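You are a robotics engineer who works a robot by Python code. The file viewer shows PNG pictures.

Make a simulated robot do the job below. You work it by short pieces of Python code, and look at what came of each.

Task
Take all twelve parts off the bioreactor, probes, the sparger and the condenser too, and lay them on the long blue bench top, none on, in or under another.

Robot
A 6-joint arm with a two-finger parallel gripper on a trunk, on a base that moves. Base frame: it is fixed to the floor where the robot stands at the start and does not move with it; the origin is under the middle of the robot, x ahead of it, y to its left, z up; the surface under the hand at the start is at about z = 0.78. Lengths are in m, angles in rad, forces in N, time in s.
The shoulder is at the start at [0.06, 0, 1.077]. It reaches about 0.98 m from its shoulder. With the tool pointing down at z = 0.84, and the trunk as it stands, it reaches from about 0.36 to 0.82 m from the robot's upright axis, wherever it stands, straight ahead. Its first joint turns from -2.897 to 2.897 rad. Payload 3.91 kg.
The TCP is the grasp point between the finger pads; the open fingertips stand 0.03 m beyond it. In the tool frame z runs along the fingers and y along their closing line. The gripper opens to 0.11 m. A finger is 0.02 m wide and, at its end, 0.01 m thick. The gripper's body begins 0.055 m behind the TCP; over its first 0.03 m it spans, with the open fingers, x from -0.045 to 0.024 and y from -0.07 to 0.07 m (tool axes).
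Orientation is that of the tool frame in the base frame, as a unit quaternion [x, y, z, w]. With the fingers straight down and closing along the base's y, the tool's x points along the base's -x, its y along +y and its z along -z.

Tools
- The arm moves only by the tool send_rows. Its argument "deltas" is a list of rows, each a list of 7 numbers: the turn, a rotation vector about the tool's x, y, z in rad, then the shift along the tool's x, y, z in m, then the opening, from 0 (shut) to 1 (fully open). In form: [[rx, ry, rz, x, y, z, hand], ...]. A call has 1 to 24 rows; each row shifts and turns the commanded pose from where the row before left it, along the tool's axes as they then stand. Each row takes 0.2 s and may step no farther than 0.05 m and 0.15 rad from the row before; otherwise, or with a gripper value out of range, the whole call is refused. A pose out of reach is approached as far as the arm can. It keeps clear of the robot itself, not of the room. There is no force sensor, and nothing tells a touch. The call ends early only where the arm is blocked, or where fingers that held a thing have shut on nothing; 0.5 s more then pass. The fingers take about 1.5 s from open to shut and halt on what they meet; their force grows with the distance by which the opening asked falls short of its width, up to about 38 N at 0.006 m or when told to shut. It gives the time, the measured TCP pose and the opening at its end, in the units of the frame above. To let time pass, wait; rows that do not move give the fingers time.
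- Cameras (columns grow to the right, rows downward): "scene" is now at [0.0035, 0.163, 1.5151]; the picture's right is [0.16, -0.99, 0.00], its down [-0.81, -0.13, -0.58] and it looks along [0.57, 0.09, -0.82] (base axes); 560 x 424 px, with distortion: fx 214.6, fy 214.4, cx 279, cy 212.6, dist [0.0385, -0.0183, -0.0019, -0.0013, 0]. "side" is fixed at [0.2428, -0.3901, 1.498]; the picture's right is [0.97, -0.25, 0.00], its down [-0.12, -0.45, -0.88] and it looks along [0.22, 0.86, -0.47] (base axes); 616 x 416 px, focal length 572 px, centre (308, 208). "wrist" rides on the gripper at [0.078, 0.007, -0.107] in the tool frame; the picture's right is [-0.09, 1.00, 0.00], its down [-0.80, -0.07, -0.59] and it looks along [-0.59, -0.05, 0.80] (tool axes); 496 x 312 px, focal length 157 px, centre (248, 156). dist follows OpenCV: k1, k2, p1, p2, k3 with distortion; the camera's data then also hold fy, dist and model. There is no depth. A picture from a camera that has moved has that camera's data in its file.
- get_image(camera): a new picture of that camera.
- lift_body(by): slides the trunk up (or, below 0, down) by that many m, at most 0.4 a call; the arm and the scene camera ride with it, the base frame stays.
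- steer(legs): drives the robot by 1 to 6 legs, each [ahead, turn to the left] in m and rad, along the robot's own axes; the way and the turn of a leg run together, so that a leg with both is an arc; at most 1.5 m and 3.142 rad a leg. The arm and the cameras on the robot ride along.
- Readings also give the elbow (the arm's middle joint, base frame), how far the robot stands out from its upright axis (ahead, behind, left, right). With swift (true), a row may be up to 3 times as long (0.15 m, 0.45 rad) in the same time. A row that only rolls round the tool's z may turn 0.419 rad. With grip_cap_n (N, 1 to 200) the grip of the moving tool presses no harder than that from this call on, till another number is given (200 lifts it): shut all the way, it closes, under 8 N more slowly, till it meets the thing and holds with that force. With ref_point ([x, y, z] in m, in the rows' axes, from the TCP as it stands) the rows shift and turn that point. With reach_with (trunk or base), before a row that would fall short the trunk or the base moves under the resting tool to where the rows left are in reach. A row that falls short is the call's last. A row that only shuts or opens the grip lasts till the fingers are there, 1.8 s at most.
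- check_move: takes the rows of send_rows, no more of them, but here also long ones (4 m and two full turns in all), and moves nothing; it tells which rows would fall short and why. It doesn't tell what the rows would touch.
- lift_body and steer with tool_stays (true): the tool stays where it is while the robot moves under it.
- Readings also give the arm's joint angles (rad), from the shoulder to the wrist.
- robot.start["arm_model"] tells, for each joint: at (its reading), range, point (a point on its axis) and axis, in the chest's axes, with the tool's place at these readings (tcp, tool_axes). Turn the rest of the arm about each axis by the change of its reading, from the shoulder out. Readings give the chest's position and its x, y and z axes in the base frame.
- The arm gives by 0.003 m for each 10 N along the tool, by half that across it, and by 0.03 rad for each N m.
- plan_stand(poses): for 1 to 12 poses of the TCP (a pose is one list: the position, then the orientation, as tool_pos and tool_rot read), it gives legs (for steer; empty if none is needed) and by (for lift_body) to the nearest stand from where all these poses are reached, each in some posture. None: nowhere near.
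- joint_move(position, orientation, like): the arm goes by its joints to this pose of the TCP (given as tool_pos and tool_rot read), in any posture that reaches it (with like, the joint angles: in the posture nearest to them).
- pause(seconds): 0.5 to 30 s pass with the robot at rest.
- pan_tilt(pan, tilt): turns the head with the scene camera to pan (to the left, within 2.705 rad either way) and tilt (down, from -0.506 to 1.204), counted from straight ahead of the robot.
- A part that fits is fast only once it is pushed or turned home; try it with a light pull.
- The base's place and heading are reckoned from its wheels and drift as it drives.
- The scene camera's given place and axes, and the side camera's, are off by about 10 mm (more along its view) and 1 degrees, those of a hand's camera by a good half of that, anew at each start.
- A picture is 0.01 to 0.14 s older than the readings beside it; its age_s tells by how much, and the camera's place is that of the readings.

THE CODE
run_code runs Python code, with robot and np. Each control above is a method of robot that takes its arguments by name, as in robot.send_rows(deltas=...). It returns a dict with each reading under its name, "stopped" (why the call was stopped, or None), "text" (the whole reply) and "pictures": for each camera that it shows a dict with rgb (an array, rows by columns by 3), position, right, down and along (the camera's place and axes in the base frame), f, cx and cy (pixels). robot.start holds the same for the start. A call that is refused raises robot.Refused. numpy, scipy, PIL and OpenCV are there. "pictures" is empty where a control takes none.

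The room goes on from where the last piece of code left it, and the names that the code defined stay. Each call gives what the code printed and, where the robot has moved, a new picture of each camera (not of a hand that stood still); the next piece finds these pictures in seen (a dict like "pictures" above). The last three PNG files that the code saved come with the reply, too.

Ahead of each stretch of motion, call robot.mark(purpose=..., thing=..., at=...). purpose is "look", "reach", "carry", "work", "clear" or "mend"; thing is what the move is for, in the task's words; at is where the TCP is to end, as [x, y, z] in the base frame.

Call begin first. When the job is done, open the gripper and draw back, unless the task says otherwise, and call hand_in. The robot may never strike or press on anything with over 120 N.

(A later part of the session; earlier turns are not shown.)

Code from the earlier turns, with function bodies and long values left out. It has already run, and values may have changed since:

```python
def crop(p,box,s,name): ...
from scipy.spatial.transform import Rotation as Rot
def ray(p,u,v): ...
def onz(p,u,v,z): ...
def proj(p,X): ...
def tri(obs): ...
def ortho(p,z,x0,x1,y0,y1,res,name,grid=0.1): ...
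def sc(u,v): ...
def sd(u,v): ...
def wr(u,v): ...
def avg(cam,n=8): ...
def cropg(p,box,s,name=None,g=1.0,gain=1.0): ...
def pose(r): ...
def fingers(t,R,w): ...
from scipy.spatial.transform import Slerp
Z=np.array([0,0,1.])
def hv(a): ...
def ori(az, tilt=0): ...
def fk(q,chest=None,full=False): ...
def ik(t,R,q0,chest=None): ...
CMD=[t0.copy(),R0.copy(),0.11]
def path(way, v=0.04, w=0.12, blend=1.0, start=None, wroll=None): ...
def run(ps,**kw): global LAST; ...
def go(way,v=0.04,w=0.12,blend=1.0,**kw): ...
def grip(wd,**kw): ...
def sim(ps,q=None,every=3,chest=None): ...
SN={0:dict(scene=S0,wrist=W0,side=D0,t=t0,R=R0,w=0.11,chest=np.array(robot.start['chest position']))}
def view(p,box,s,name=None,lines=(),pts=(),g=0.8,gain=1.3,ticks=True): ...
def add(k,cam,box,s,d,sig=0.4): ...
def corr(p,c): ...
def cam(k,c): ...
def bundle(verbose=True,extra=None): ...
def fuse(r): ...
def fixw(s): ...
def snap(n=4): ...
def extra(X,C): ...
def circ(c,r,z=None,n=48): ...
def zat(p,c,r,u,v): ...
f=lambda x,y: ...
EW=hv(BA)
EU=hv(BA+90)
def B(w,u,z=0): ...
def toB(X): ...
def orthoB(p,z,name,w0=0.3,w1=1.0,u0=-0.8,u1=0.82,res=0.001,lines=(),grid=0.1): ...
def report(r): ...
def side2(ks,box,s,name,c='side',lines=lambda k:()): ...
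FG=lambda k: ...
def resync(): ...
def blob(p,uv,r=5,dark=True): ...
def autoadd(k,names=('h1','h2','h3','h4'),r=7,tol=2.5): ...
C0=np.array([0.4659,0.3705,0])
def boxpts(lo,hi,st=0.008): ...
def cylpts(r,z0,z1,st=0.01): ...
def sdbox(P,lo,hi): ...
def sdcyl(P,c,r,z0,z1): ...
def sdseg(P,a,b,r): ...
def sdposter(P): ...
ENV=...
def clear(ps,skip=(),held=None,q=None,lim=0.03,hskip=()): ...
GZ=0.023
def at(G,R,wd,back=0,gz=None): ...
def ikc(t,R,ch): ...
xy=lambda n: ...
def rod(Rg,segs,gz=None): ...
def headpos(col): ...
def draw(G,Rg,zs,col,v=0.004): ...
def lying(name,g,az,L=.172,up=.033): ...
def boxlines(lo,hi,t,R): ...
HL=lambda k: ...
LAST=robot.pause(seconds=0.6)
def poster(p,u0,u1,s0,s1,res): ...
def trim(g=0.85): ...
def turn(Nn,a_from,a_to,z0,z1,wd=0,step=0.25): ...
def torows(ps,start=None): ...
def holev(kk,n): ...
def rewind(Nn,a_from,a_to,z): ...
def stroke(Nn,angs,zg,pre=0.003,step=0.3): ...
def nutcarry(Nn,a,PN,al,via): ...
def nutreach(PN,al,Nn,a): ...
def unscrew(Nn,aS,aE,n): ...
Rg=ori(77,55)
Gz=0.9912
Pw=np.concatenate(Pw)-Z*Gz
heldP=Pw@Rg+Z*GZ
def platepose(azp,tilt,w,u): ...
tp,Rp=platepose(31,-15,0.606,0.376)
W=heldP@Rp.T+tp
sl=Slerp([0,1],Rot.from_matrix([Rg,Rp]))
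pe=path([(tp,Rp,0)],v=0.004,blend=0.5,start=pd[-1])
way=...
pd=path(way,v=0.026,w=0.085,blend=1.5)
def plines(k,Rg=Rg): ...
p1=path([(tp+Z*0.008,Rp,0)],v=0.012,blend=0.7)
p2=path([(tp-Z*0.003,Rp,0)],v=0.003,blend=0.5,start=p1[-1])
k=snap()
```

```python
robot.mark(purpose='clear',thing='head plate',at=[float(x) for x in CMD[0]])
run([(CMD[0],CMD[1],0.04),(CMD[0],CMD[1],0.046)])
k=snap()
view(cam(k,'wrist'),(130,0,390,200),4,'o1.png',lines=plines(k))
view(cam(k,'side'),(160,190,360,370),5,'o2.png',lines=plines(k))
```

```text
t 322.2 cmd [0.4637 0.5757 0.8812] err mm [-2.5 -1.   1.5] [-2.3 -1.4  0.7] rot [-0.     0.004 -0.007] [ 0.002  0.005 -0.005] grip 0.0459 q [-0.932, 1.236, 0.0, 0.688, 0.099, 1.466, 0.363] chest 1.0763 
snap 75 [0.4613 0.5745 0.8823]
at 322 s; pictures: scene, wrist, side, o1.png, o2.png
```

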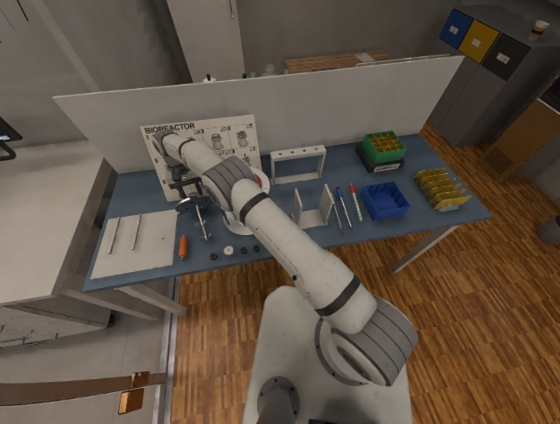

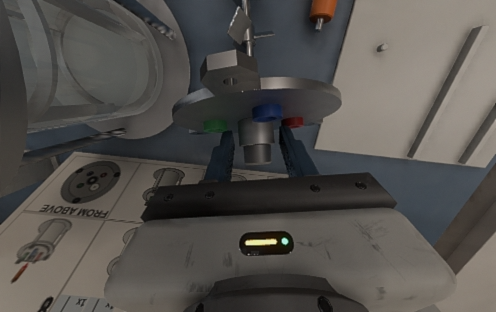

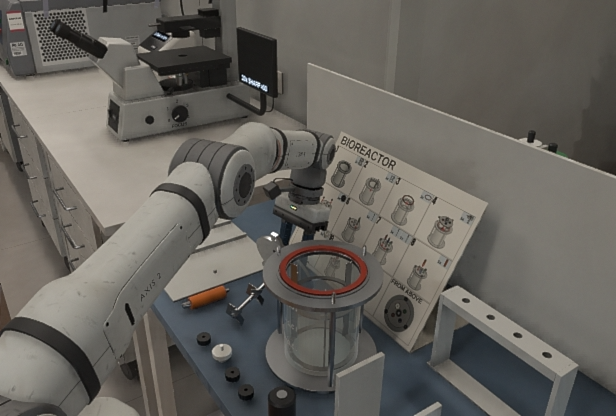

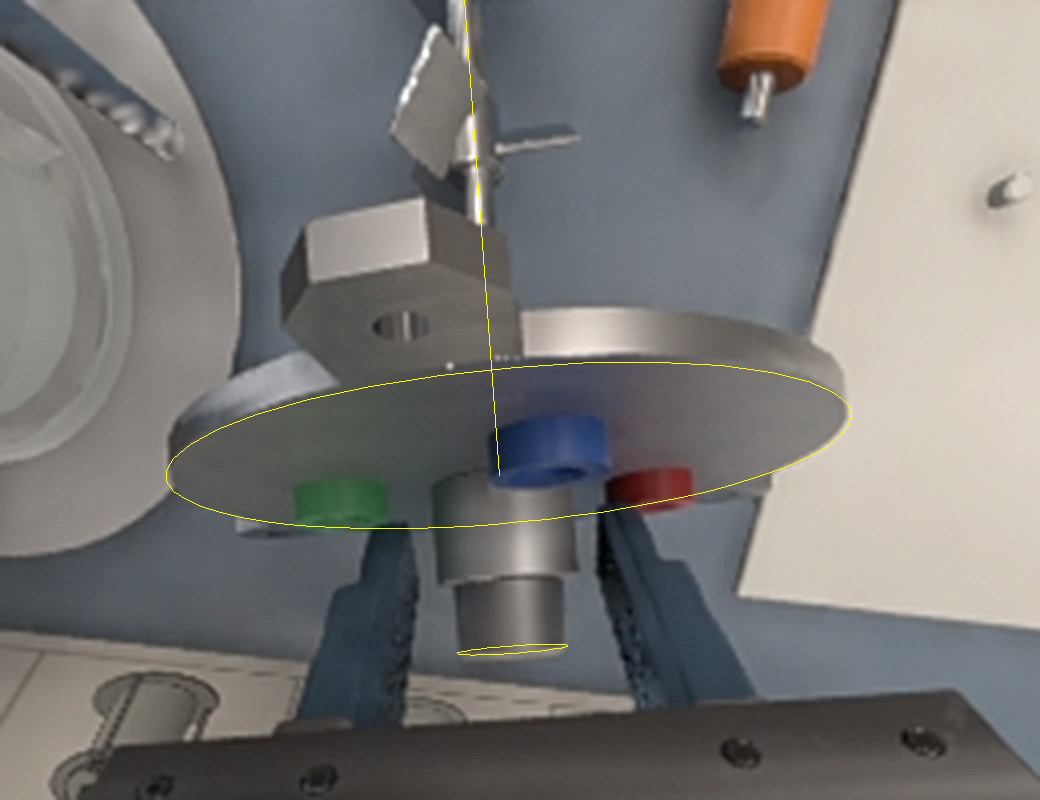

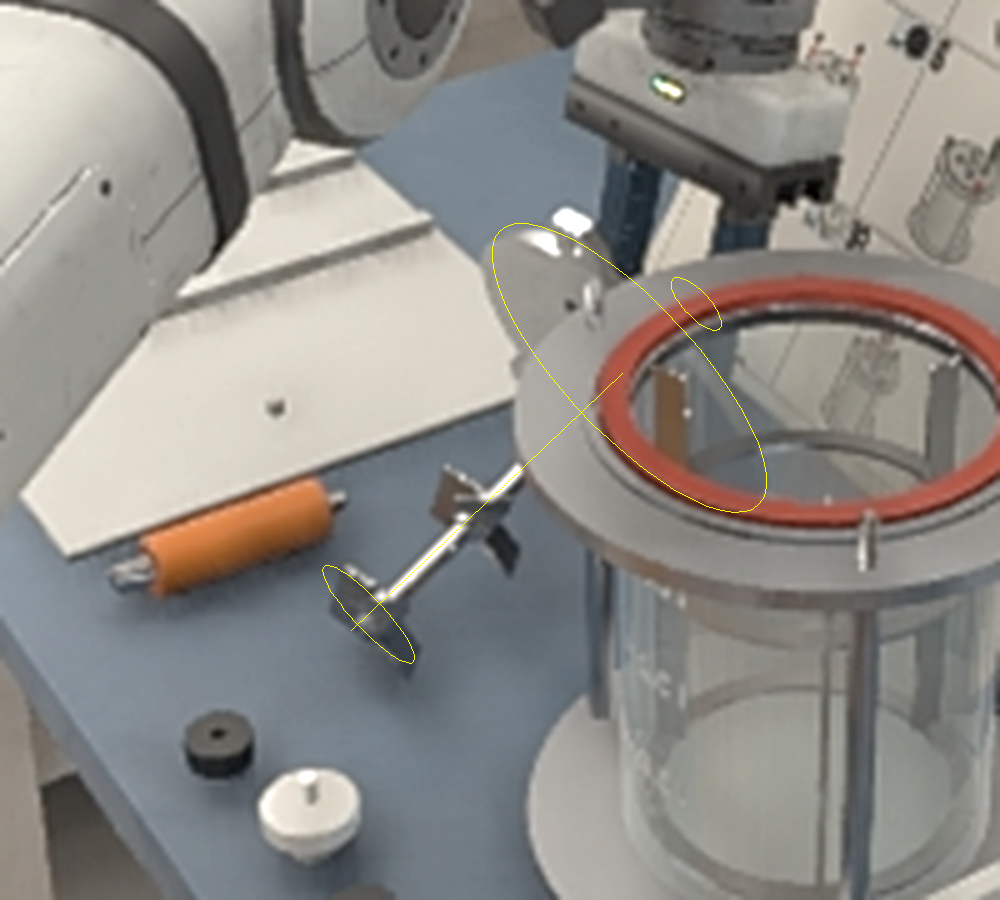

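```python
k=snap()
view(cam(k,'wrist'),(130,0,390,200),3,'o1.png',lines=plines(k))
Lo=[circ(C0,0.072,0.964),circ(C0,0.062,0.964),circ(C0,0.1,0.961)]
view(cam(73,'side'),(255,230,390,330),9,'o2.png',lines=Lo)
view(cam(70,'wrist'),(150,20,370,110),6,'o3.png',lines=Lo)
```

```text
snap 76 [0.4613 0.5745 0.8823]
at 322 s; pictures: o1.png, o2.png, o3.png
```

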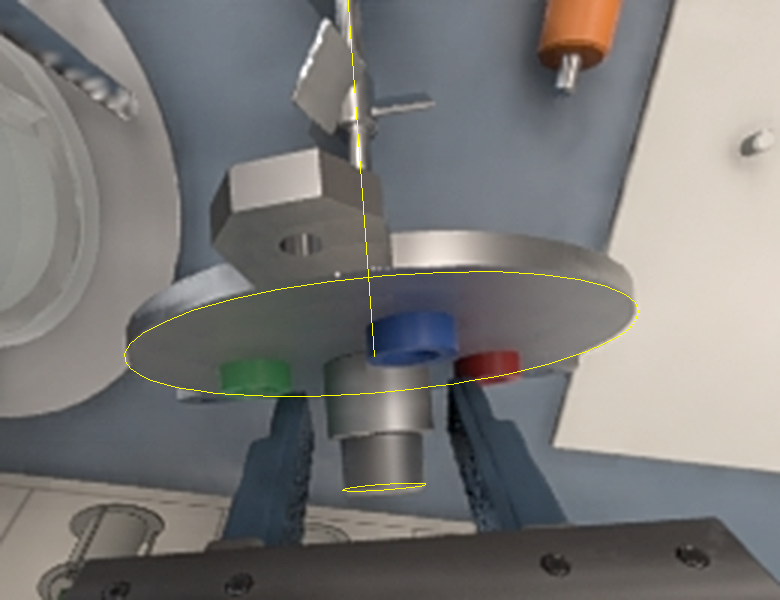

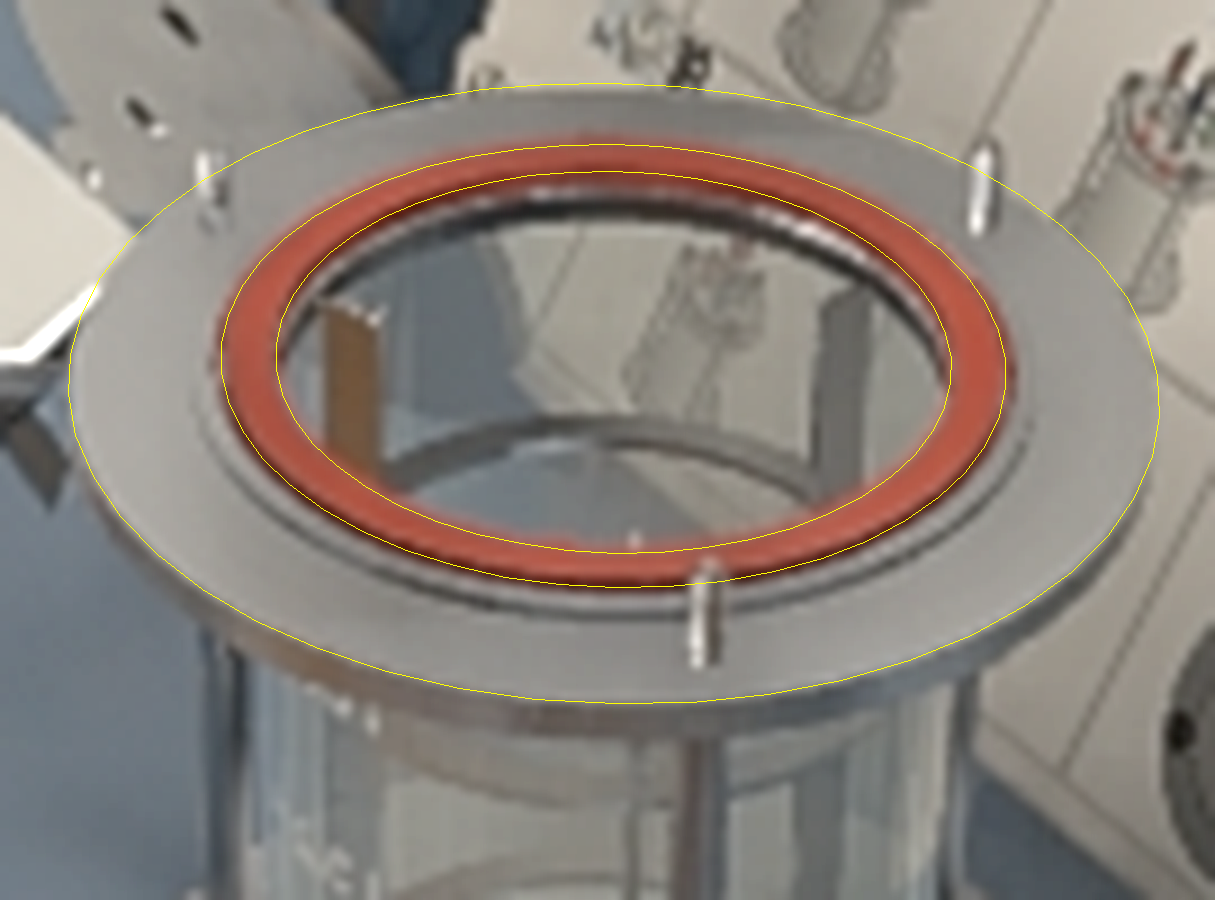

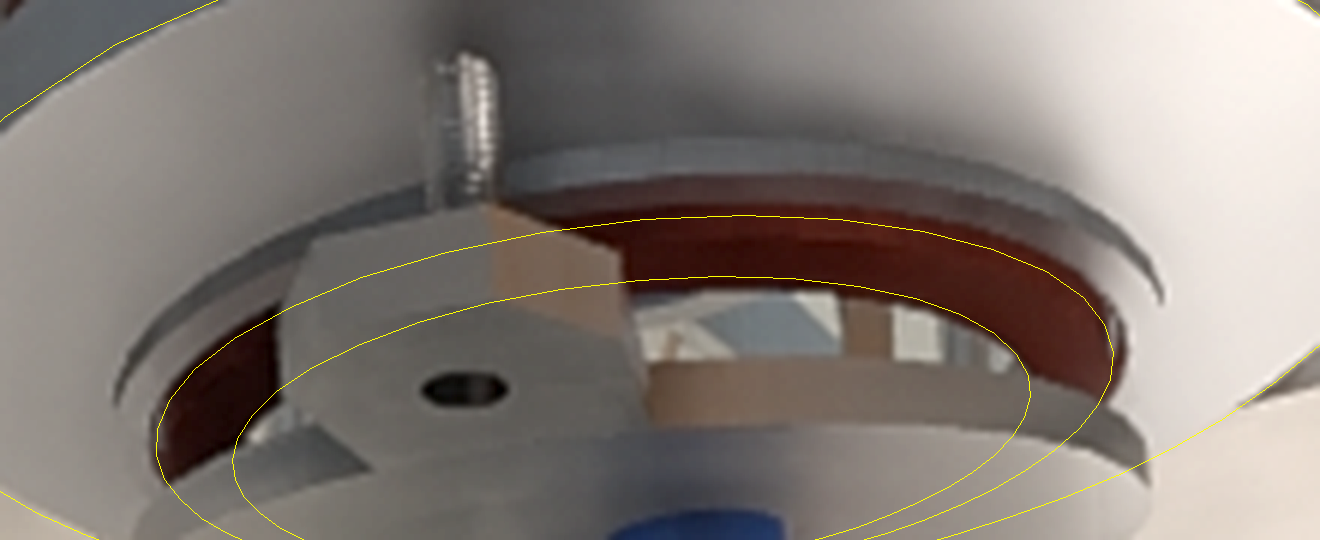

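```python
view(cam(73,'wrist'),(0,0,140,200),6,'o1.png',gain=1.6)
view(cam(70,'wrist'),(250,35,360,100),12,'o2.png',gain=1.7)
view(cam(71,'wrist'),(155,0,355,95),7,'o3.png',gain=1.4)
for kk in (69,70,71,73,74): print(kk,cam(kk,'wrist')['position']-C0)
```

```text
69 [-0.0341 -0.1559  1.0037]
70 [-0.0339 -0.1561  1.0174]
71 [-0.0337 -0.1559  1.06  ]
73 [-0.045   0.178   1.0589]
74 [-0.0433  0.1781  1.0148]
at 322 s; pictures: o1.png, o2.png, o3.png
```

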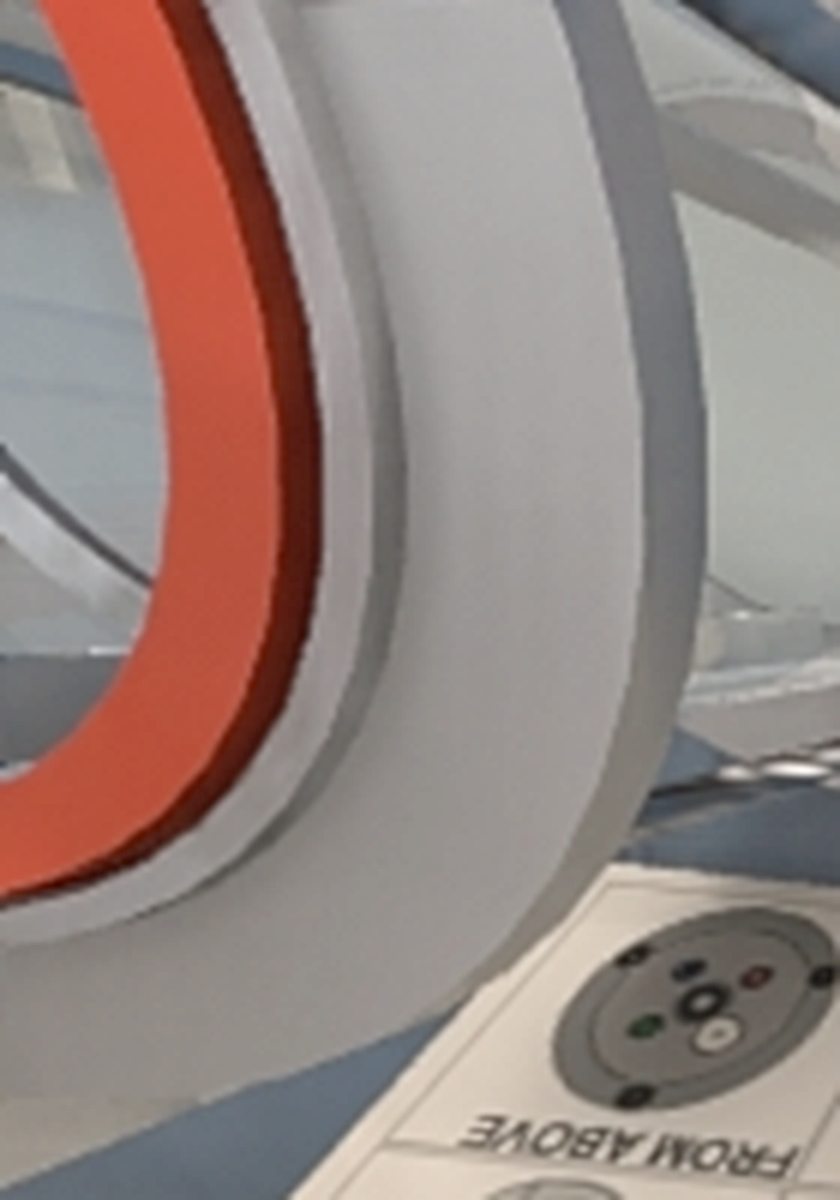

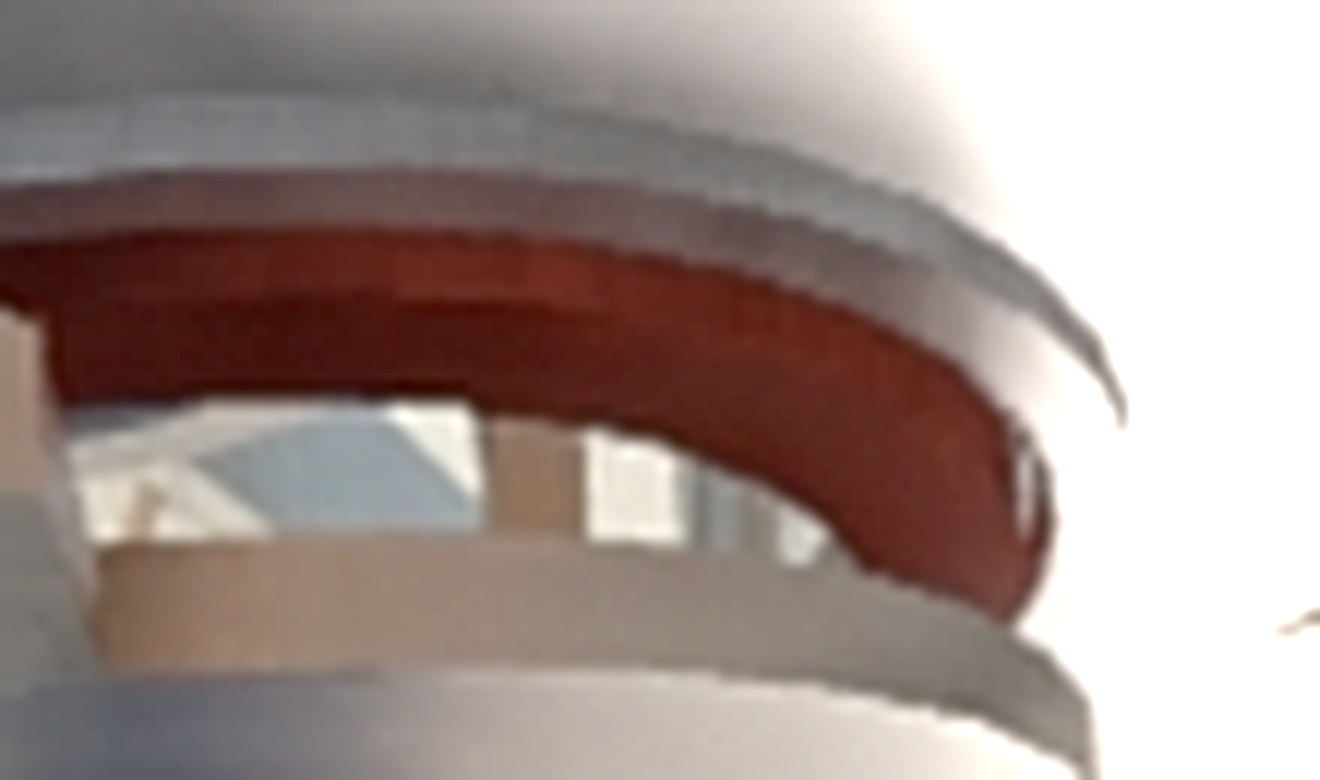

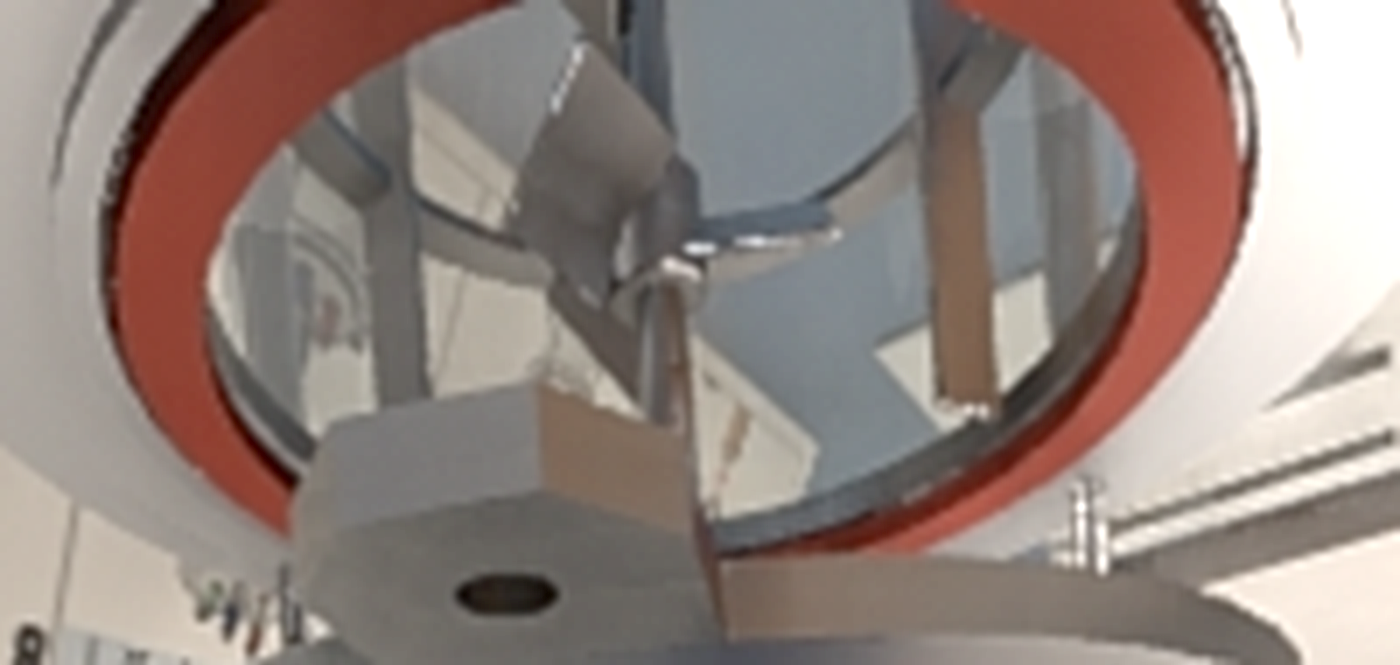

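```python
from scipy.optimize import least_squares
E={73:((0,0),6,dict(ri=[(168,450),(135,230),(45,0),(150,600),(75,735)],ro=[(279,450),(243,230),(152,0),(265,630),(170,810)],li=[(322,450),(290,230),(205,0),(305,650),(190,832),(60,895)],lo=[(374,480),(360,660),(280,810)],lb=[(408,480),(392,640),(300,810)],ft=[(643,480),(612,230),(555,0),(620,720)],fb=[(708,480),(678,230),(622,0),(685,700)])),
70:((250,35),12,dict(lb=[(300,92),(600,112),(900,195),(1100,345),(1127,410)],lo=[(300,170),(600,183),(900,252),(1080,360)],li=[(300,230),(600,243),(850,312),(1020,425),(1053,510),(1030,605)],ro=[(300,300),(550,308)],ri=[(300,398),(600,427),(800,510)])),
71:((155,0),7,dict(ro=[(118,290),(150,160),(270,10),(150,410),(1238,160),(1195,20),(1180,330),(1050,470)],ri=[(205,290),(280,145),(500,8),(225,400),(1143,200),(1060,60),(1100,345)],li=[(100,280),(1257,150)]))}
# extra from the wider crop of 70
ex=lambda x,y:(((150+x/6)-250)*12,((20+y/6)-35)*12)
E[70][2]['lb']+=[ex(114,400),ex(200,285)]; E[70][2]['li']+=[ex(150,440),ex(200,360)]
def res(x):
    ri,ro,li,lo,R_,zo,zl,zf,zb=x[:9]; out=[]
    g=dict(ri=(ri,zo),ro=(ro,zo),li=(li,zl),lo=(lo,zl),lb=(lo,zf),ft=(R_,zf),fb=(R_,zb))
    for j,(kk,(o,s,D)) in enumerate(E.items()):
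        p=dict(cam(kk,'wrist')); d=x[9+3*j:12+3*j]; p['position']=p['position']+d; out+=list(d*0.25)
        for n,pts in D.items():
            for (u,v) in pts:
                X=onz(p,o[0]+u/s,o[1]+v/s,g[n][1]); c=C0[:2]+(x[18:20] if n in('ri','ro') else 0); out.append(np.linalg.norm(X[:2]-c)-g[n][0])
    out+=[R_-0.1]+list(x[18:20]*0.4)
    return np.array(out)*1e3
s_=least_squares(res,[.062,.072,.074,.078,.1,.966,.963,.96,.953]+[0]*11); print(np.round(s_.x,4),np.sqrt(np.mean(s_.fun**2)))
ri,ro,li,lo,R_,zo,zl,zf,zb=s_.x[:9]
p=dict(cam(71,'wrist')); p['position']=p['position']+s_.x[15:18]
view(p,(255,30,345,90),14,'o1.png',gain=1.5,lines=[circ(C0,ri,zo,96),circ(C0,ri,zf,96),circ(C0,0.06,zf,96),circ(C0,0.06,zb,96)])
view(p,(255,30,345,90),14,'o2.png',gain=1.8)
view(cam(73,'side'),(275,238,375,278),14,'o3.png',gain=1.5)
```

```text
[ 0.0617  0.0711  0.0734  0.0777  0.0998  0.9645  0.9631  0.9601  0.9523 -0.0008 -0.0008  0.0002  0.0005 -0.001  -0.0003 -0.0001 -0.0004  0.0001  0.0002
  0.    ] 0.36554731098119825
at 322 s; pictures: o1.png, o2.png, o3.png
```

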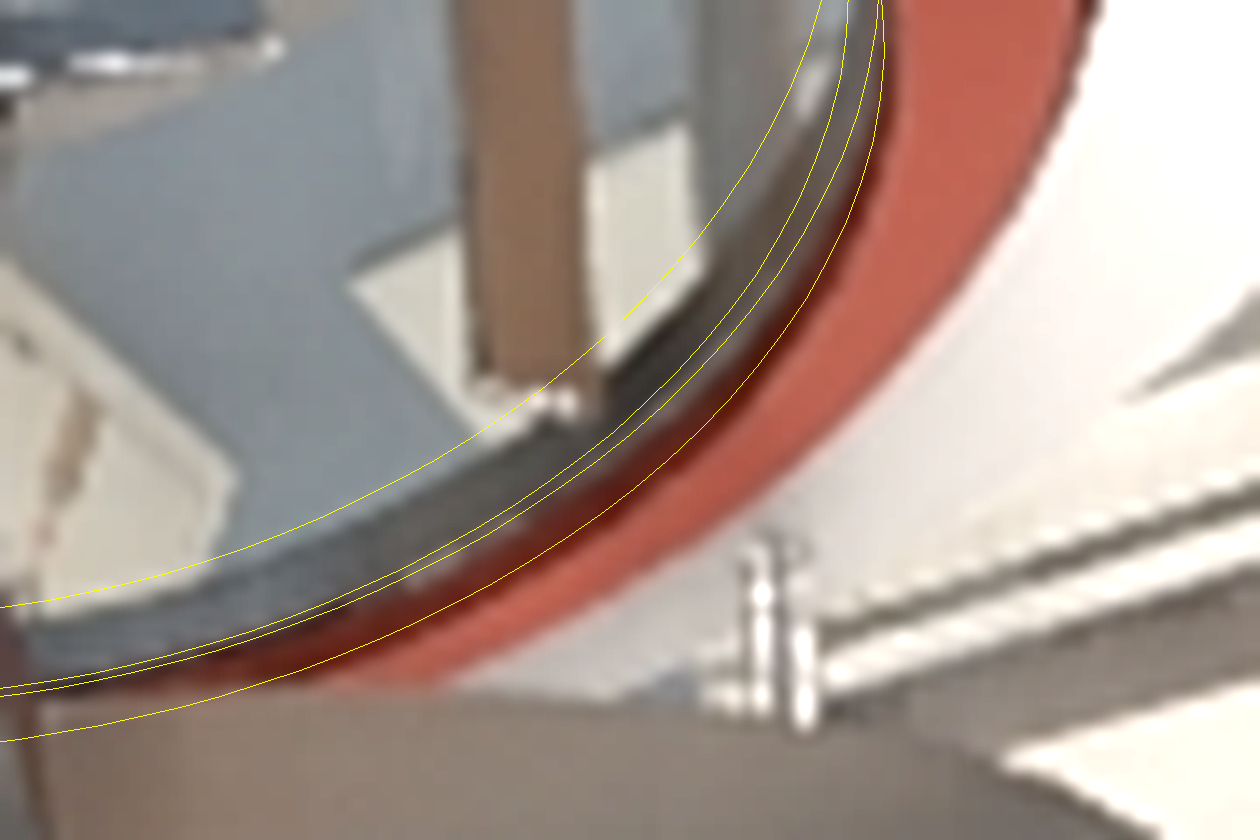

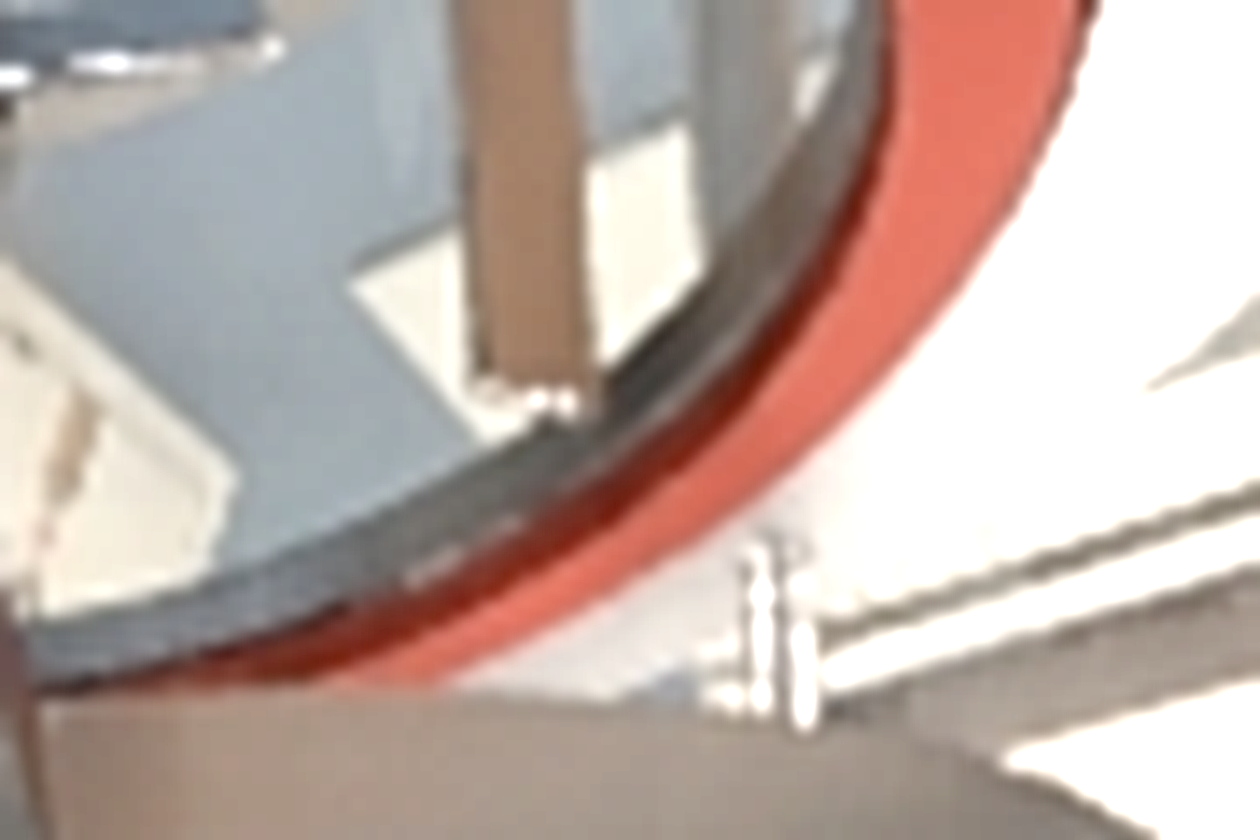

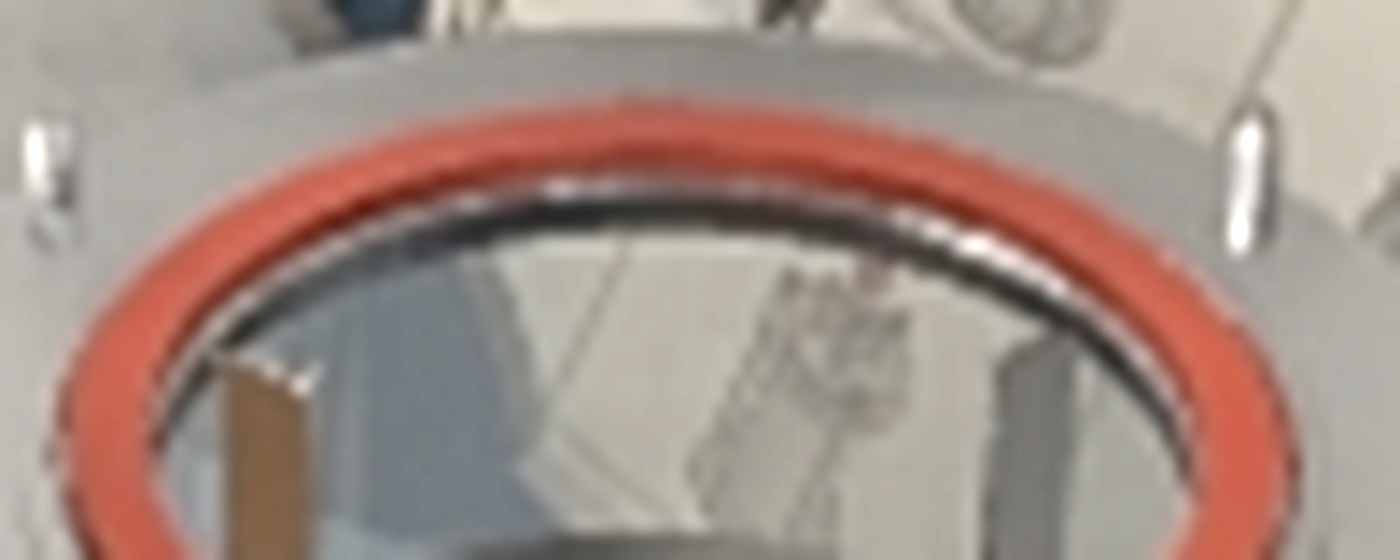

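```python
view(cam(68,'wrist'),(205,115,315,165),13,'o1.png',gain=1.8,g=0.7)
view(cam(68,'wrist'),(205,115,315,165),13,'o2.png',gain=1.8,g=0.7,lines=FG(68))
view(cam(66,'side'),(340,195,395,260),14,'o3.png',gain=1.8,g=0.7)
```

```text
at 322 s; pictures: o1.png, o2.png, o3.png
```

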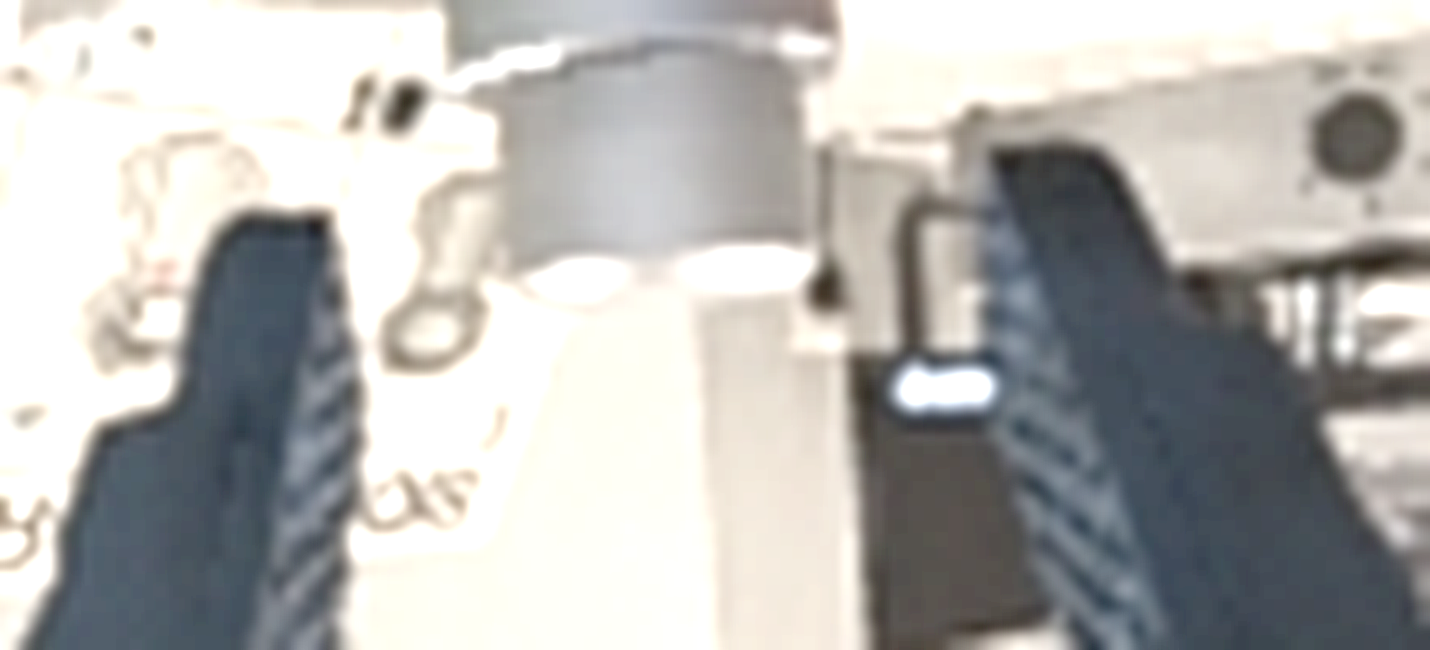

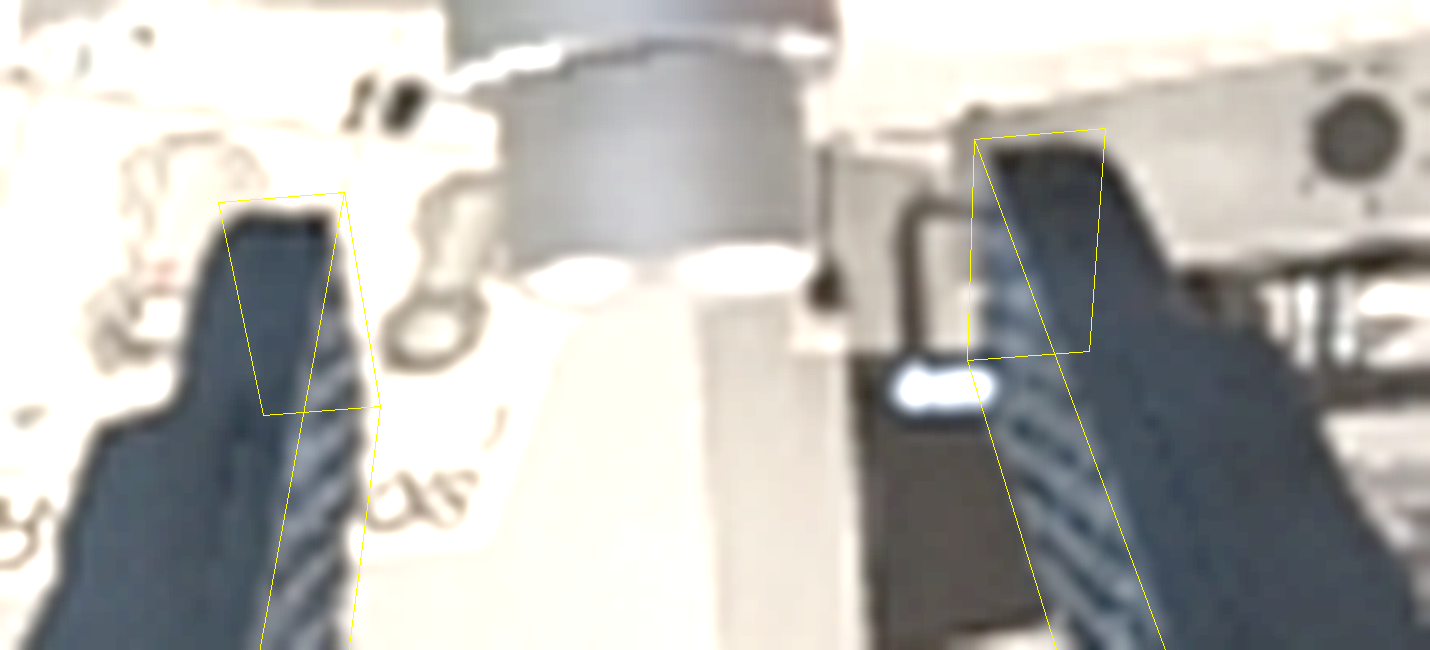

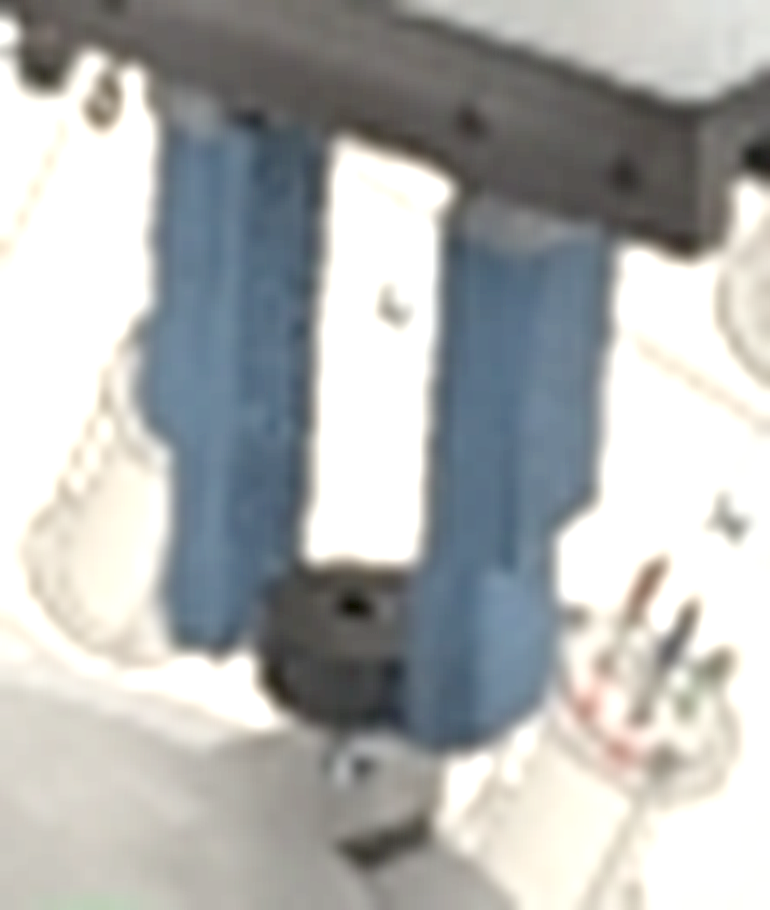

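```python
from scipy.spatial import cKDTree
t74,R74=SN[74]['t'],SN[74]['R']
disc=np.concatenate([circ([0,0,0],r,0.972,int(r*1500)+4) for r in np.arange(0.02,0.076,0.004)]+[cylpts(0.011,0.974,0.979)+0.04*hv(x) for x in (65,155,245,335)])-Z*Gz
PlW=np.concatenate([heldP,disc@Rg+Z*GZ])@R74.T+t74
trP=cKDTree(PlW); ENV['hplate']=lambda P: trP.query(P)[0]
Ro=ori(30)
Cc=np.array([C0[0],C0[1],0])
way=[(CMD[0]+Z*0.03+hv(31)*0.003,ori(31,-13),0.046),(CMD[0]+Z*0.10-EU*0.005,ori(31,-5),0.06),(B(0.61,0.32,1.045),ori(30,0),0.08),(Cc+Z*1.035,Ro,0.09),(Cc+Z*1.015,Ro,0.09)]
pa=path(way,v=0.03)
clear(pa); qq=sim(pa,every=2); print(len(pa))
for w_ in (0.725,0.735,0.745):
  for z in (0.81,0.87,0.95):
    print(w_,z,ikc(B(w_,-0.285,z),ori(0),None))
```

```text
clearances: fing-hplate 4mm@0, fing-oring 20mm@13, fing-flange 23mm@13, fing-stand 25mm@13, fing-studs 30mm@13
0 [0.464 0.576 0.889] [-0.93  1.23  0.    0.68  0.1   1.47  0.37] dq 0.01 
2 [0.466 0.575 0.939] [-0.94  1.1   0.    0.8   0.07  1.4   0.38] dq 0.08 
4 [0.465 0.559 0.992] [-0.94  0.93  0.    0.99  0.03  1.29  0.39] dq 0.10 
6 [0.463 0.519 1.033] [-0.91  0.76  0.    1.19  0.01  1.21  0.38] dq 0.10 
8 [0.464 0.466 1.042] [-0.86  0.64  0.    1.39  0.    1.11  0.33] dq 0.10 
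10 [0.465 0.408 1.038] [-0.79  0.54  0.    1.57  0.    1.03  0.27] dq 0.09 
12 [0.466 0.371 1.022] [-0.74  0.5   0.    1.68  0.    0.96  0.22] dq 0.04 
13 [0.466 0.37  1.015] [-0.74  0.51  0.    1.69  0.    0.94  0.22] dq 0.02 
14
0.725 0.81 (array([ 0.03,  1.21,  0.93, -0.  ,  1.  , -0.03]), 0.0)
0.725 0.87 (array([ 0.03,  1.12,  0.95, -0.  ,  1.07, -0.03]), 0.0)
0.725 0.95 (array([ 0.03,  1.02,  0.92, -0.  ,  1.2 , -0.03]), 0.0)
0.735 0.81 (array([ 0.02,  1.24,  0.86, -0.  ,  1.04, -0.02]), 0.0)
0.735 0.87 (array([ 0.02,  1.15,  0.88, -0.  ,  1.11, -0.02]), 0.0)
0.735 0.95 (array([ 0.02,  1.06,  0.85, -0.  ,  1.24, -0.02]), 0.0)
0.745 0.81 (array([ 0.02,  1.28,  0.78, -0.  ,  1.08, -0.02]), 0.0)
0.745 0.87 (array([ 0.02,  1.19,  0.81, -0.  ,  1.15, -0.02]), 0.0)
0.745 0.95 (array([ 0.02,  1.09,  0.77, -0.  ,  1.28, -0.02]), 0.0)
at 322 s; pictures: none, as the robot has not moved
```

```python
robot.mark(purpose='reach',thing='O-ring',at=[float(C0[0]),float(C0[1]),0.991])
run(pa)
k=snap(); ko=k
Lo=[circ(C0,0.0711,0.9645,96),circ(C0,0.0617,0.9645,96)]
view(cam(k,'wrist'),(140,20,380,200),5.5,'o1.png',lines=Lo+FG(k))
view(cam(k,'wrist'),(160,30,350,190),7,'o2.png')
view(cam(k,'side'),(200,170,420,370),5,'o3.png',lines=FG(k))
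```

```text
t 326.0 cmd [0.4659 0.3705 1.015 ] err mm [ 0.6 -0.2 -0.6] [0.1 0.7 0.3] rot [-0.002 -0.001 -0.009] [-0.002 -0.001 -0.007] grip 0.0889 q [-0.74, 0.51, 0.0, 1.689, 0.002, 0.941, 0.208] chest 1.0763 
snap 77 [0.4663 0.3707 1.0148]
at 326 s; pictures: scene, wrist, side, o1.png, o2.png, o3.png
```

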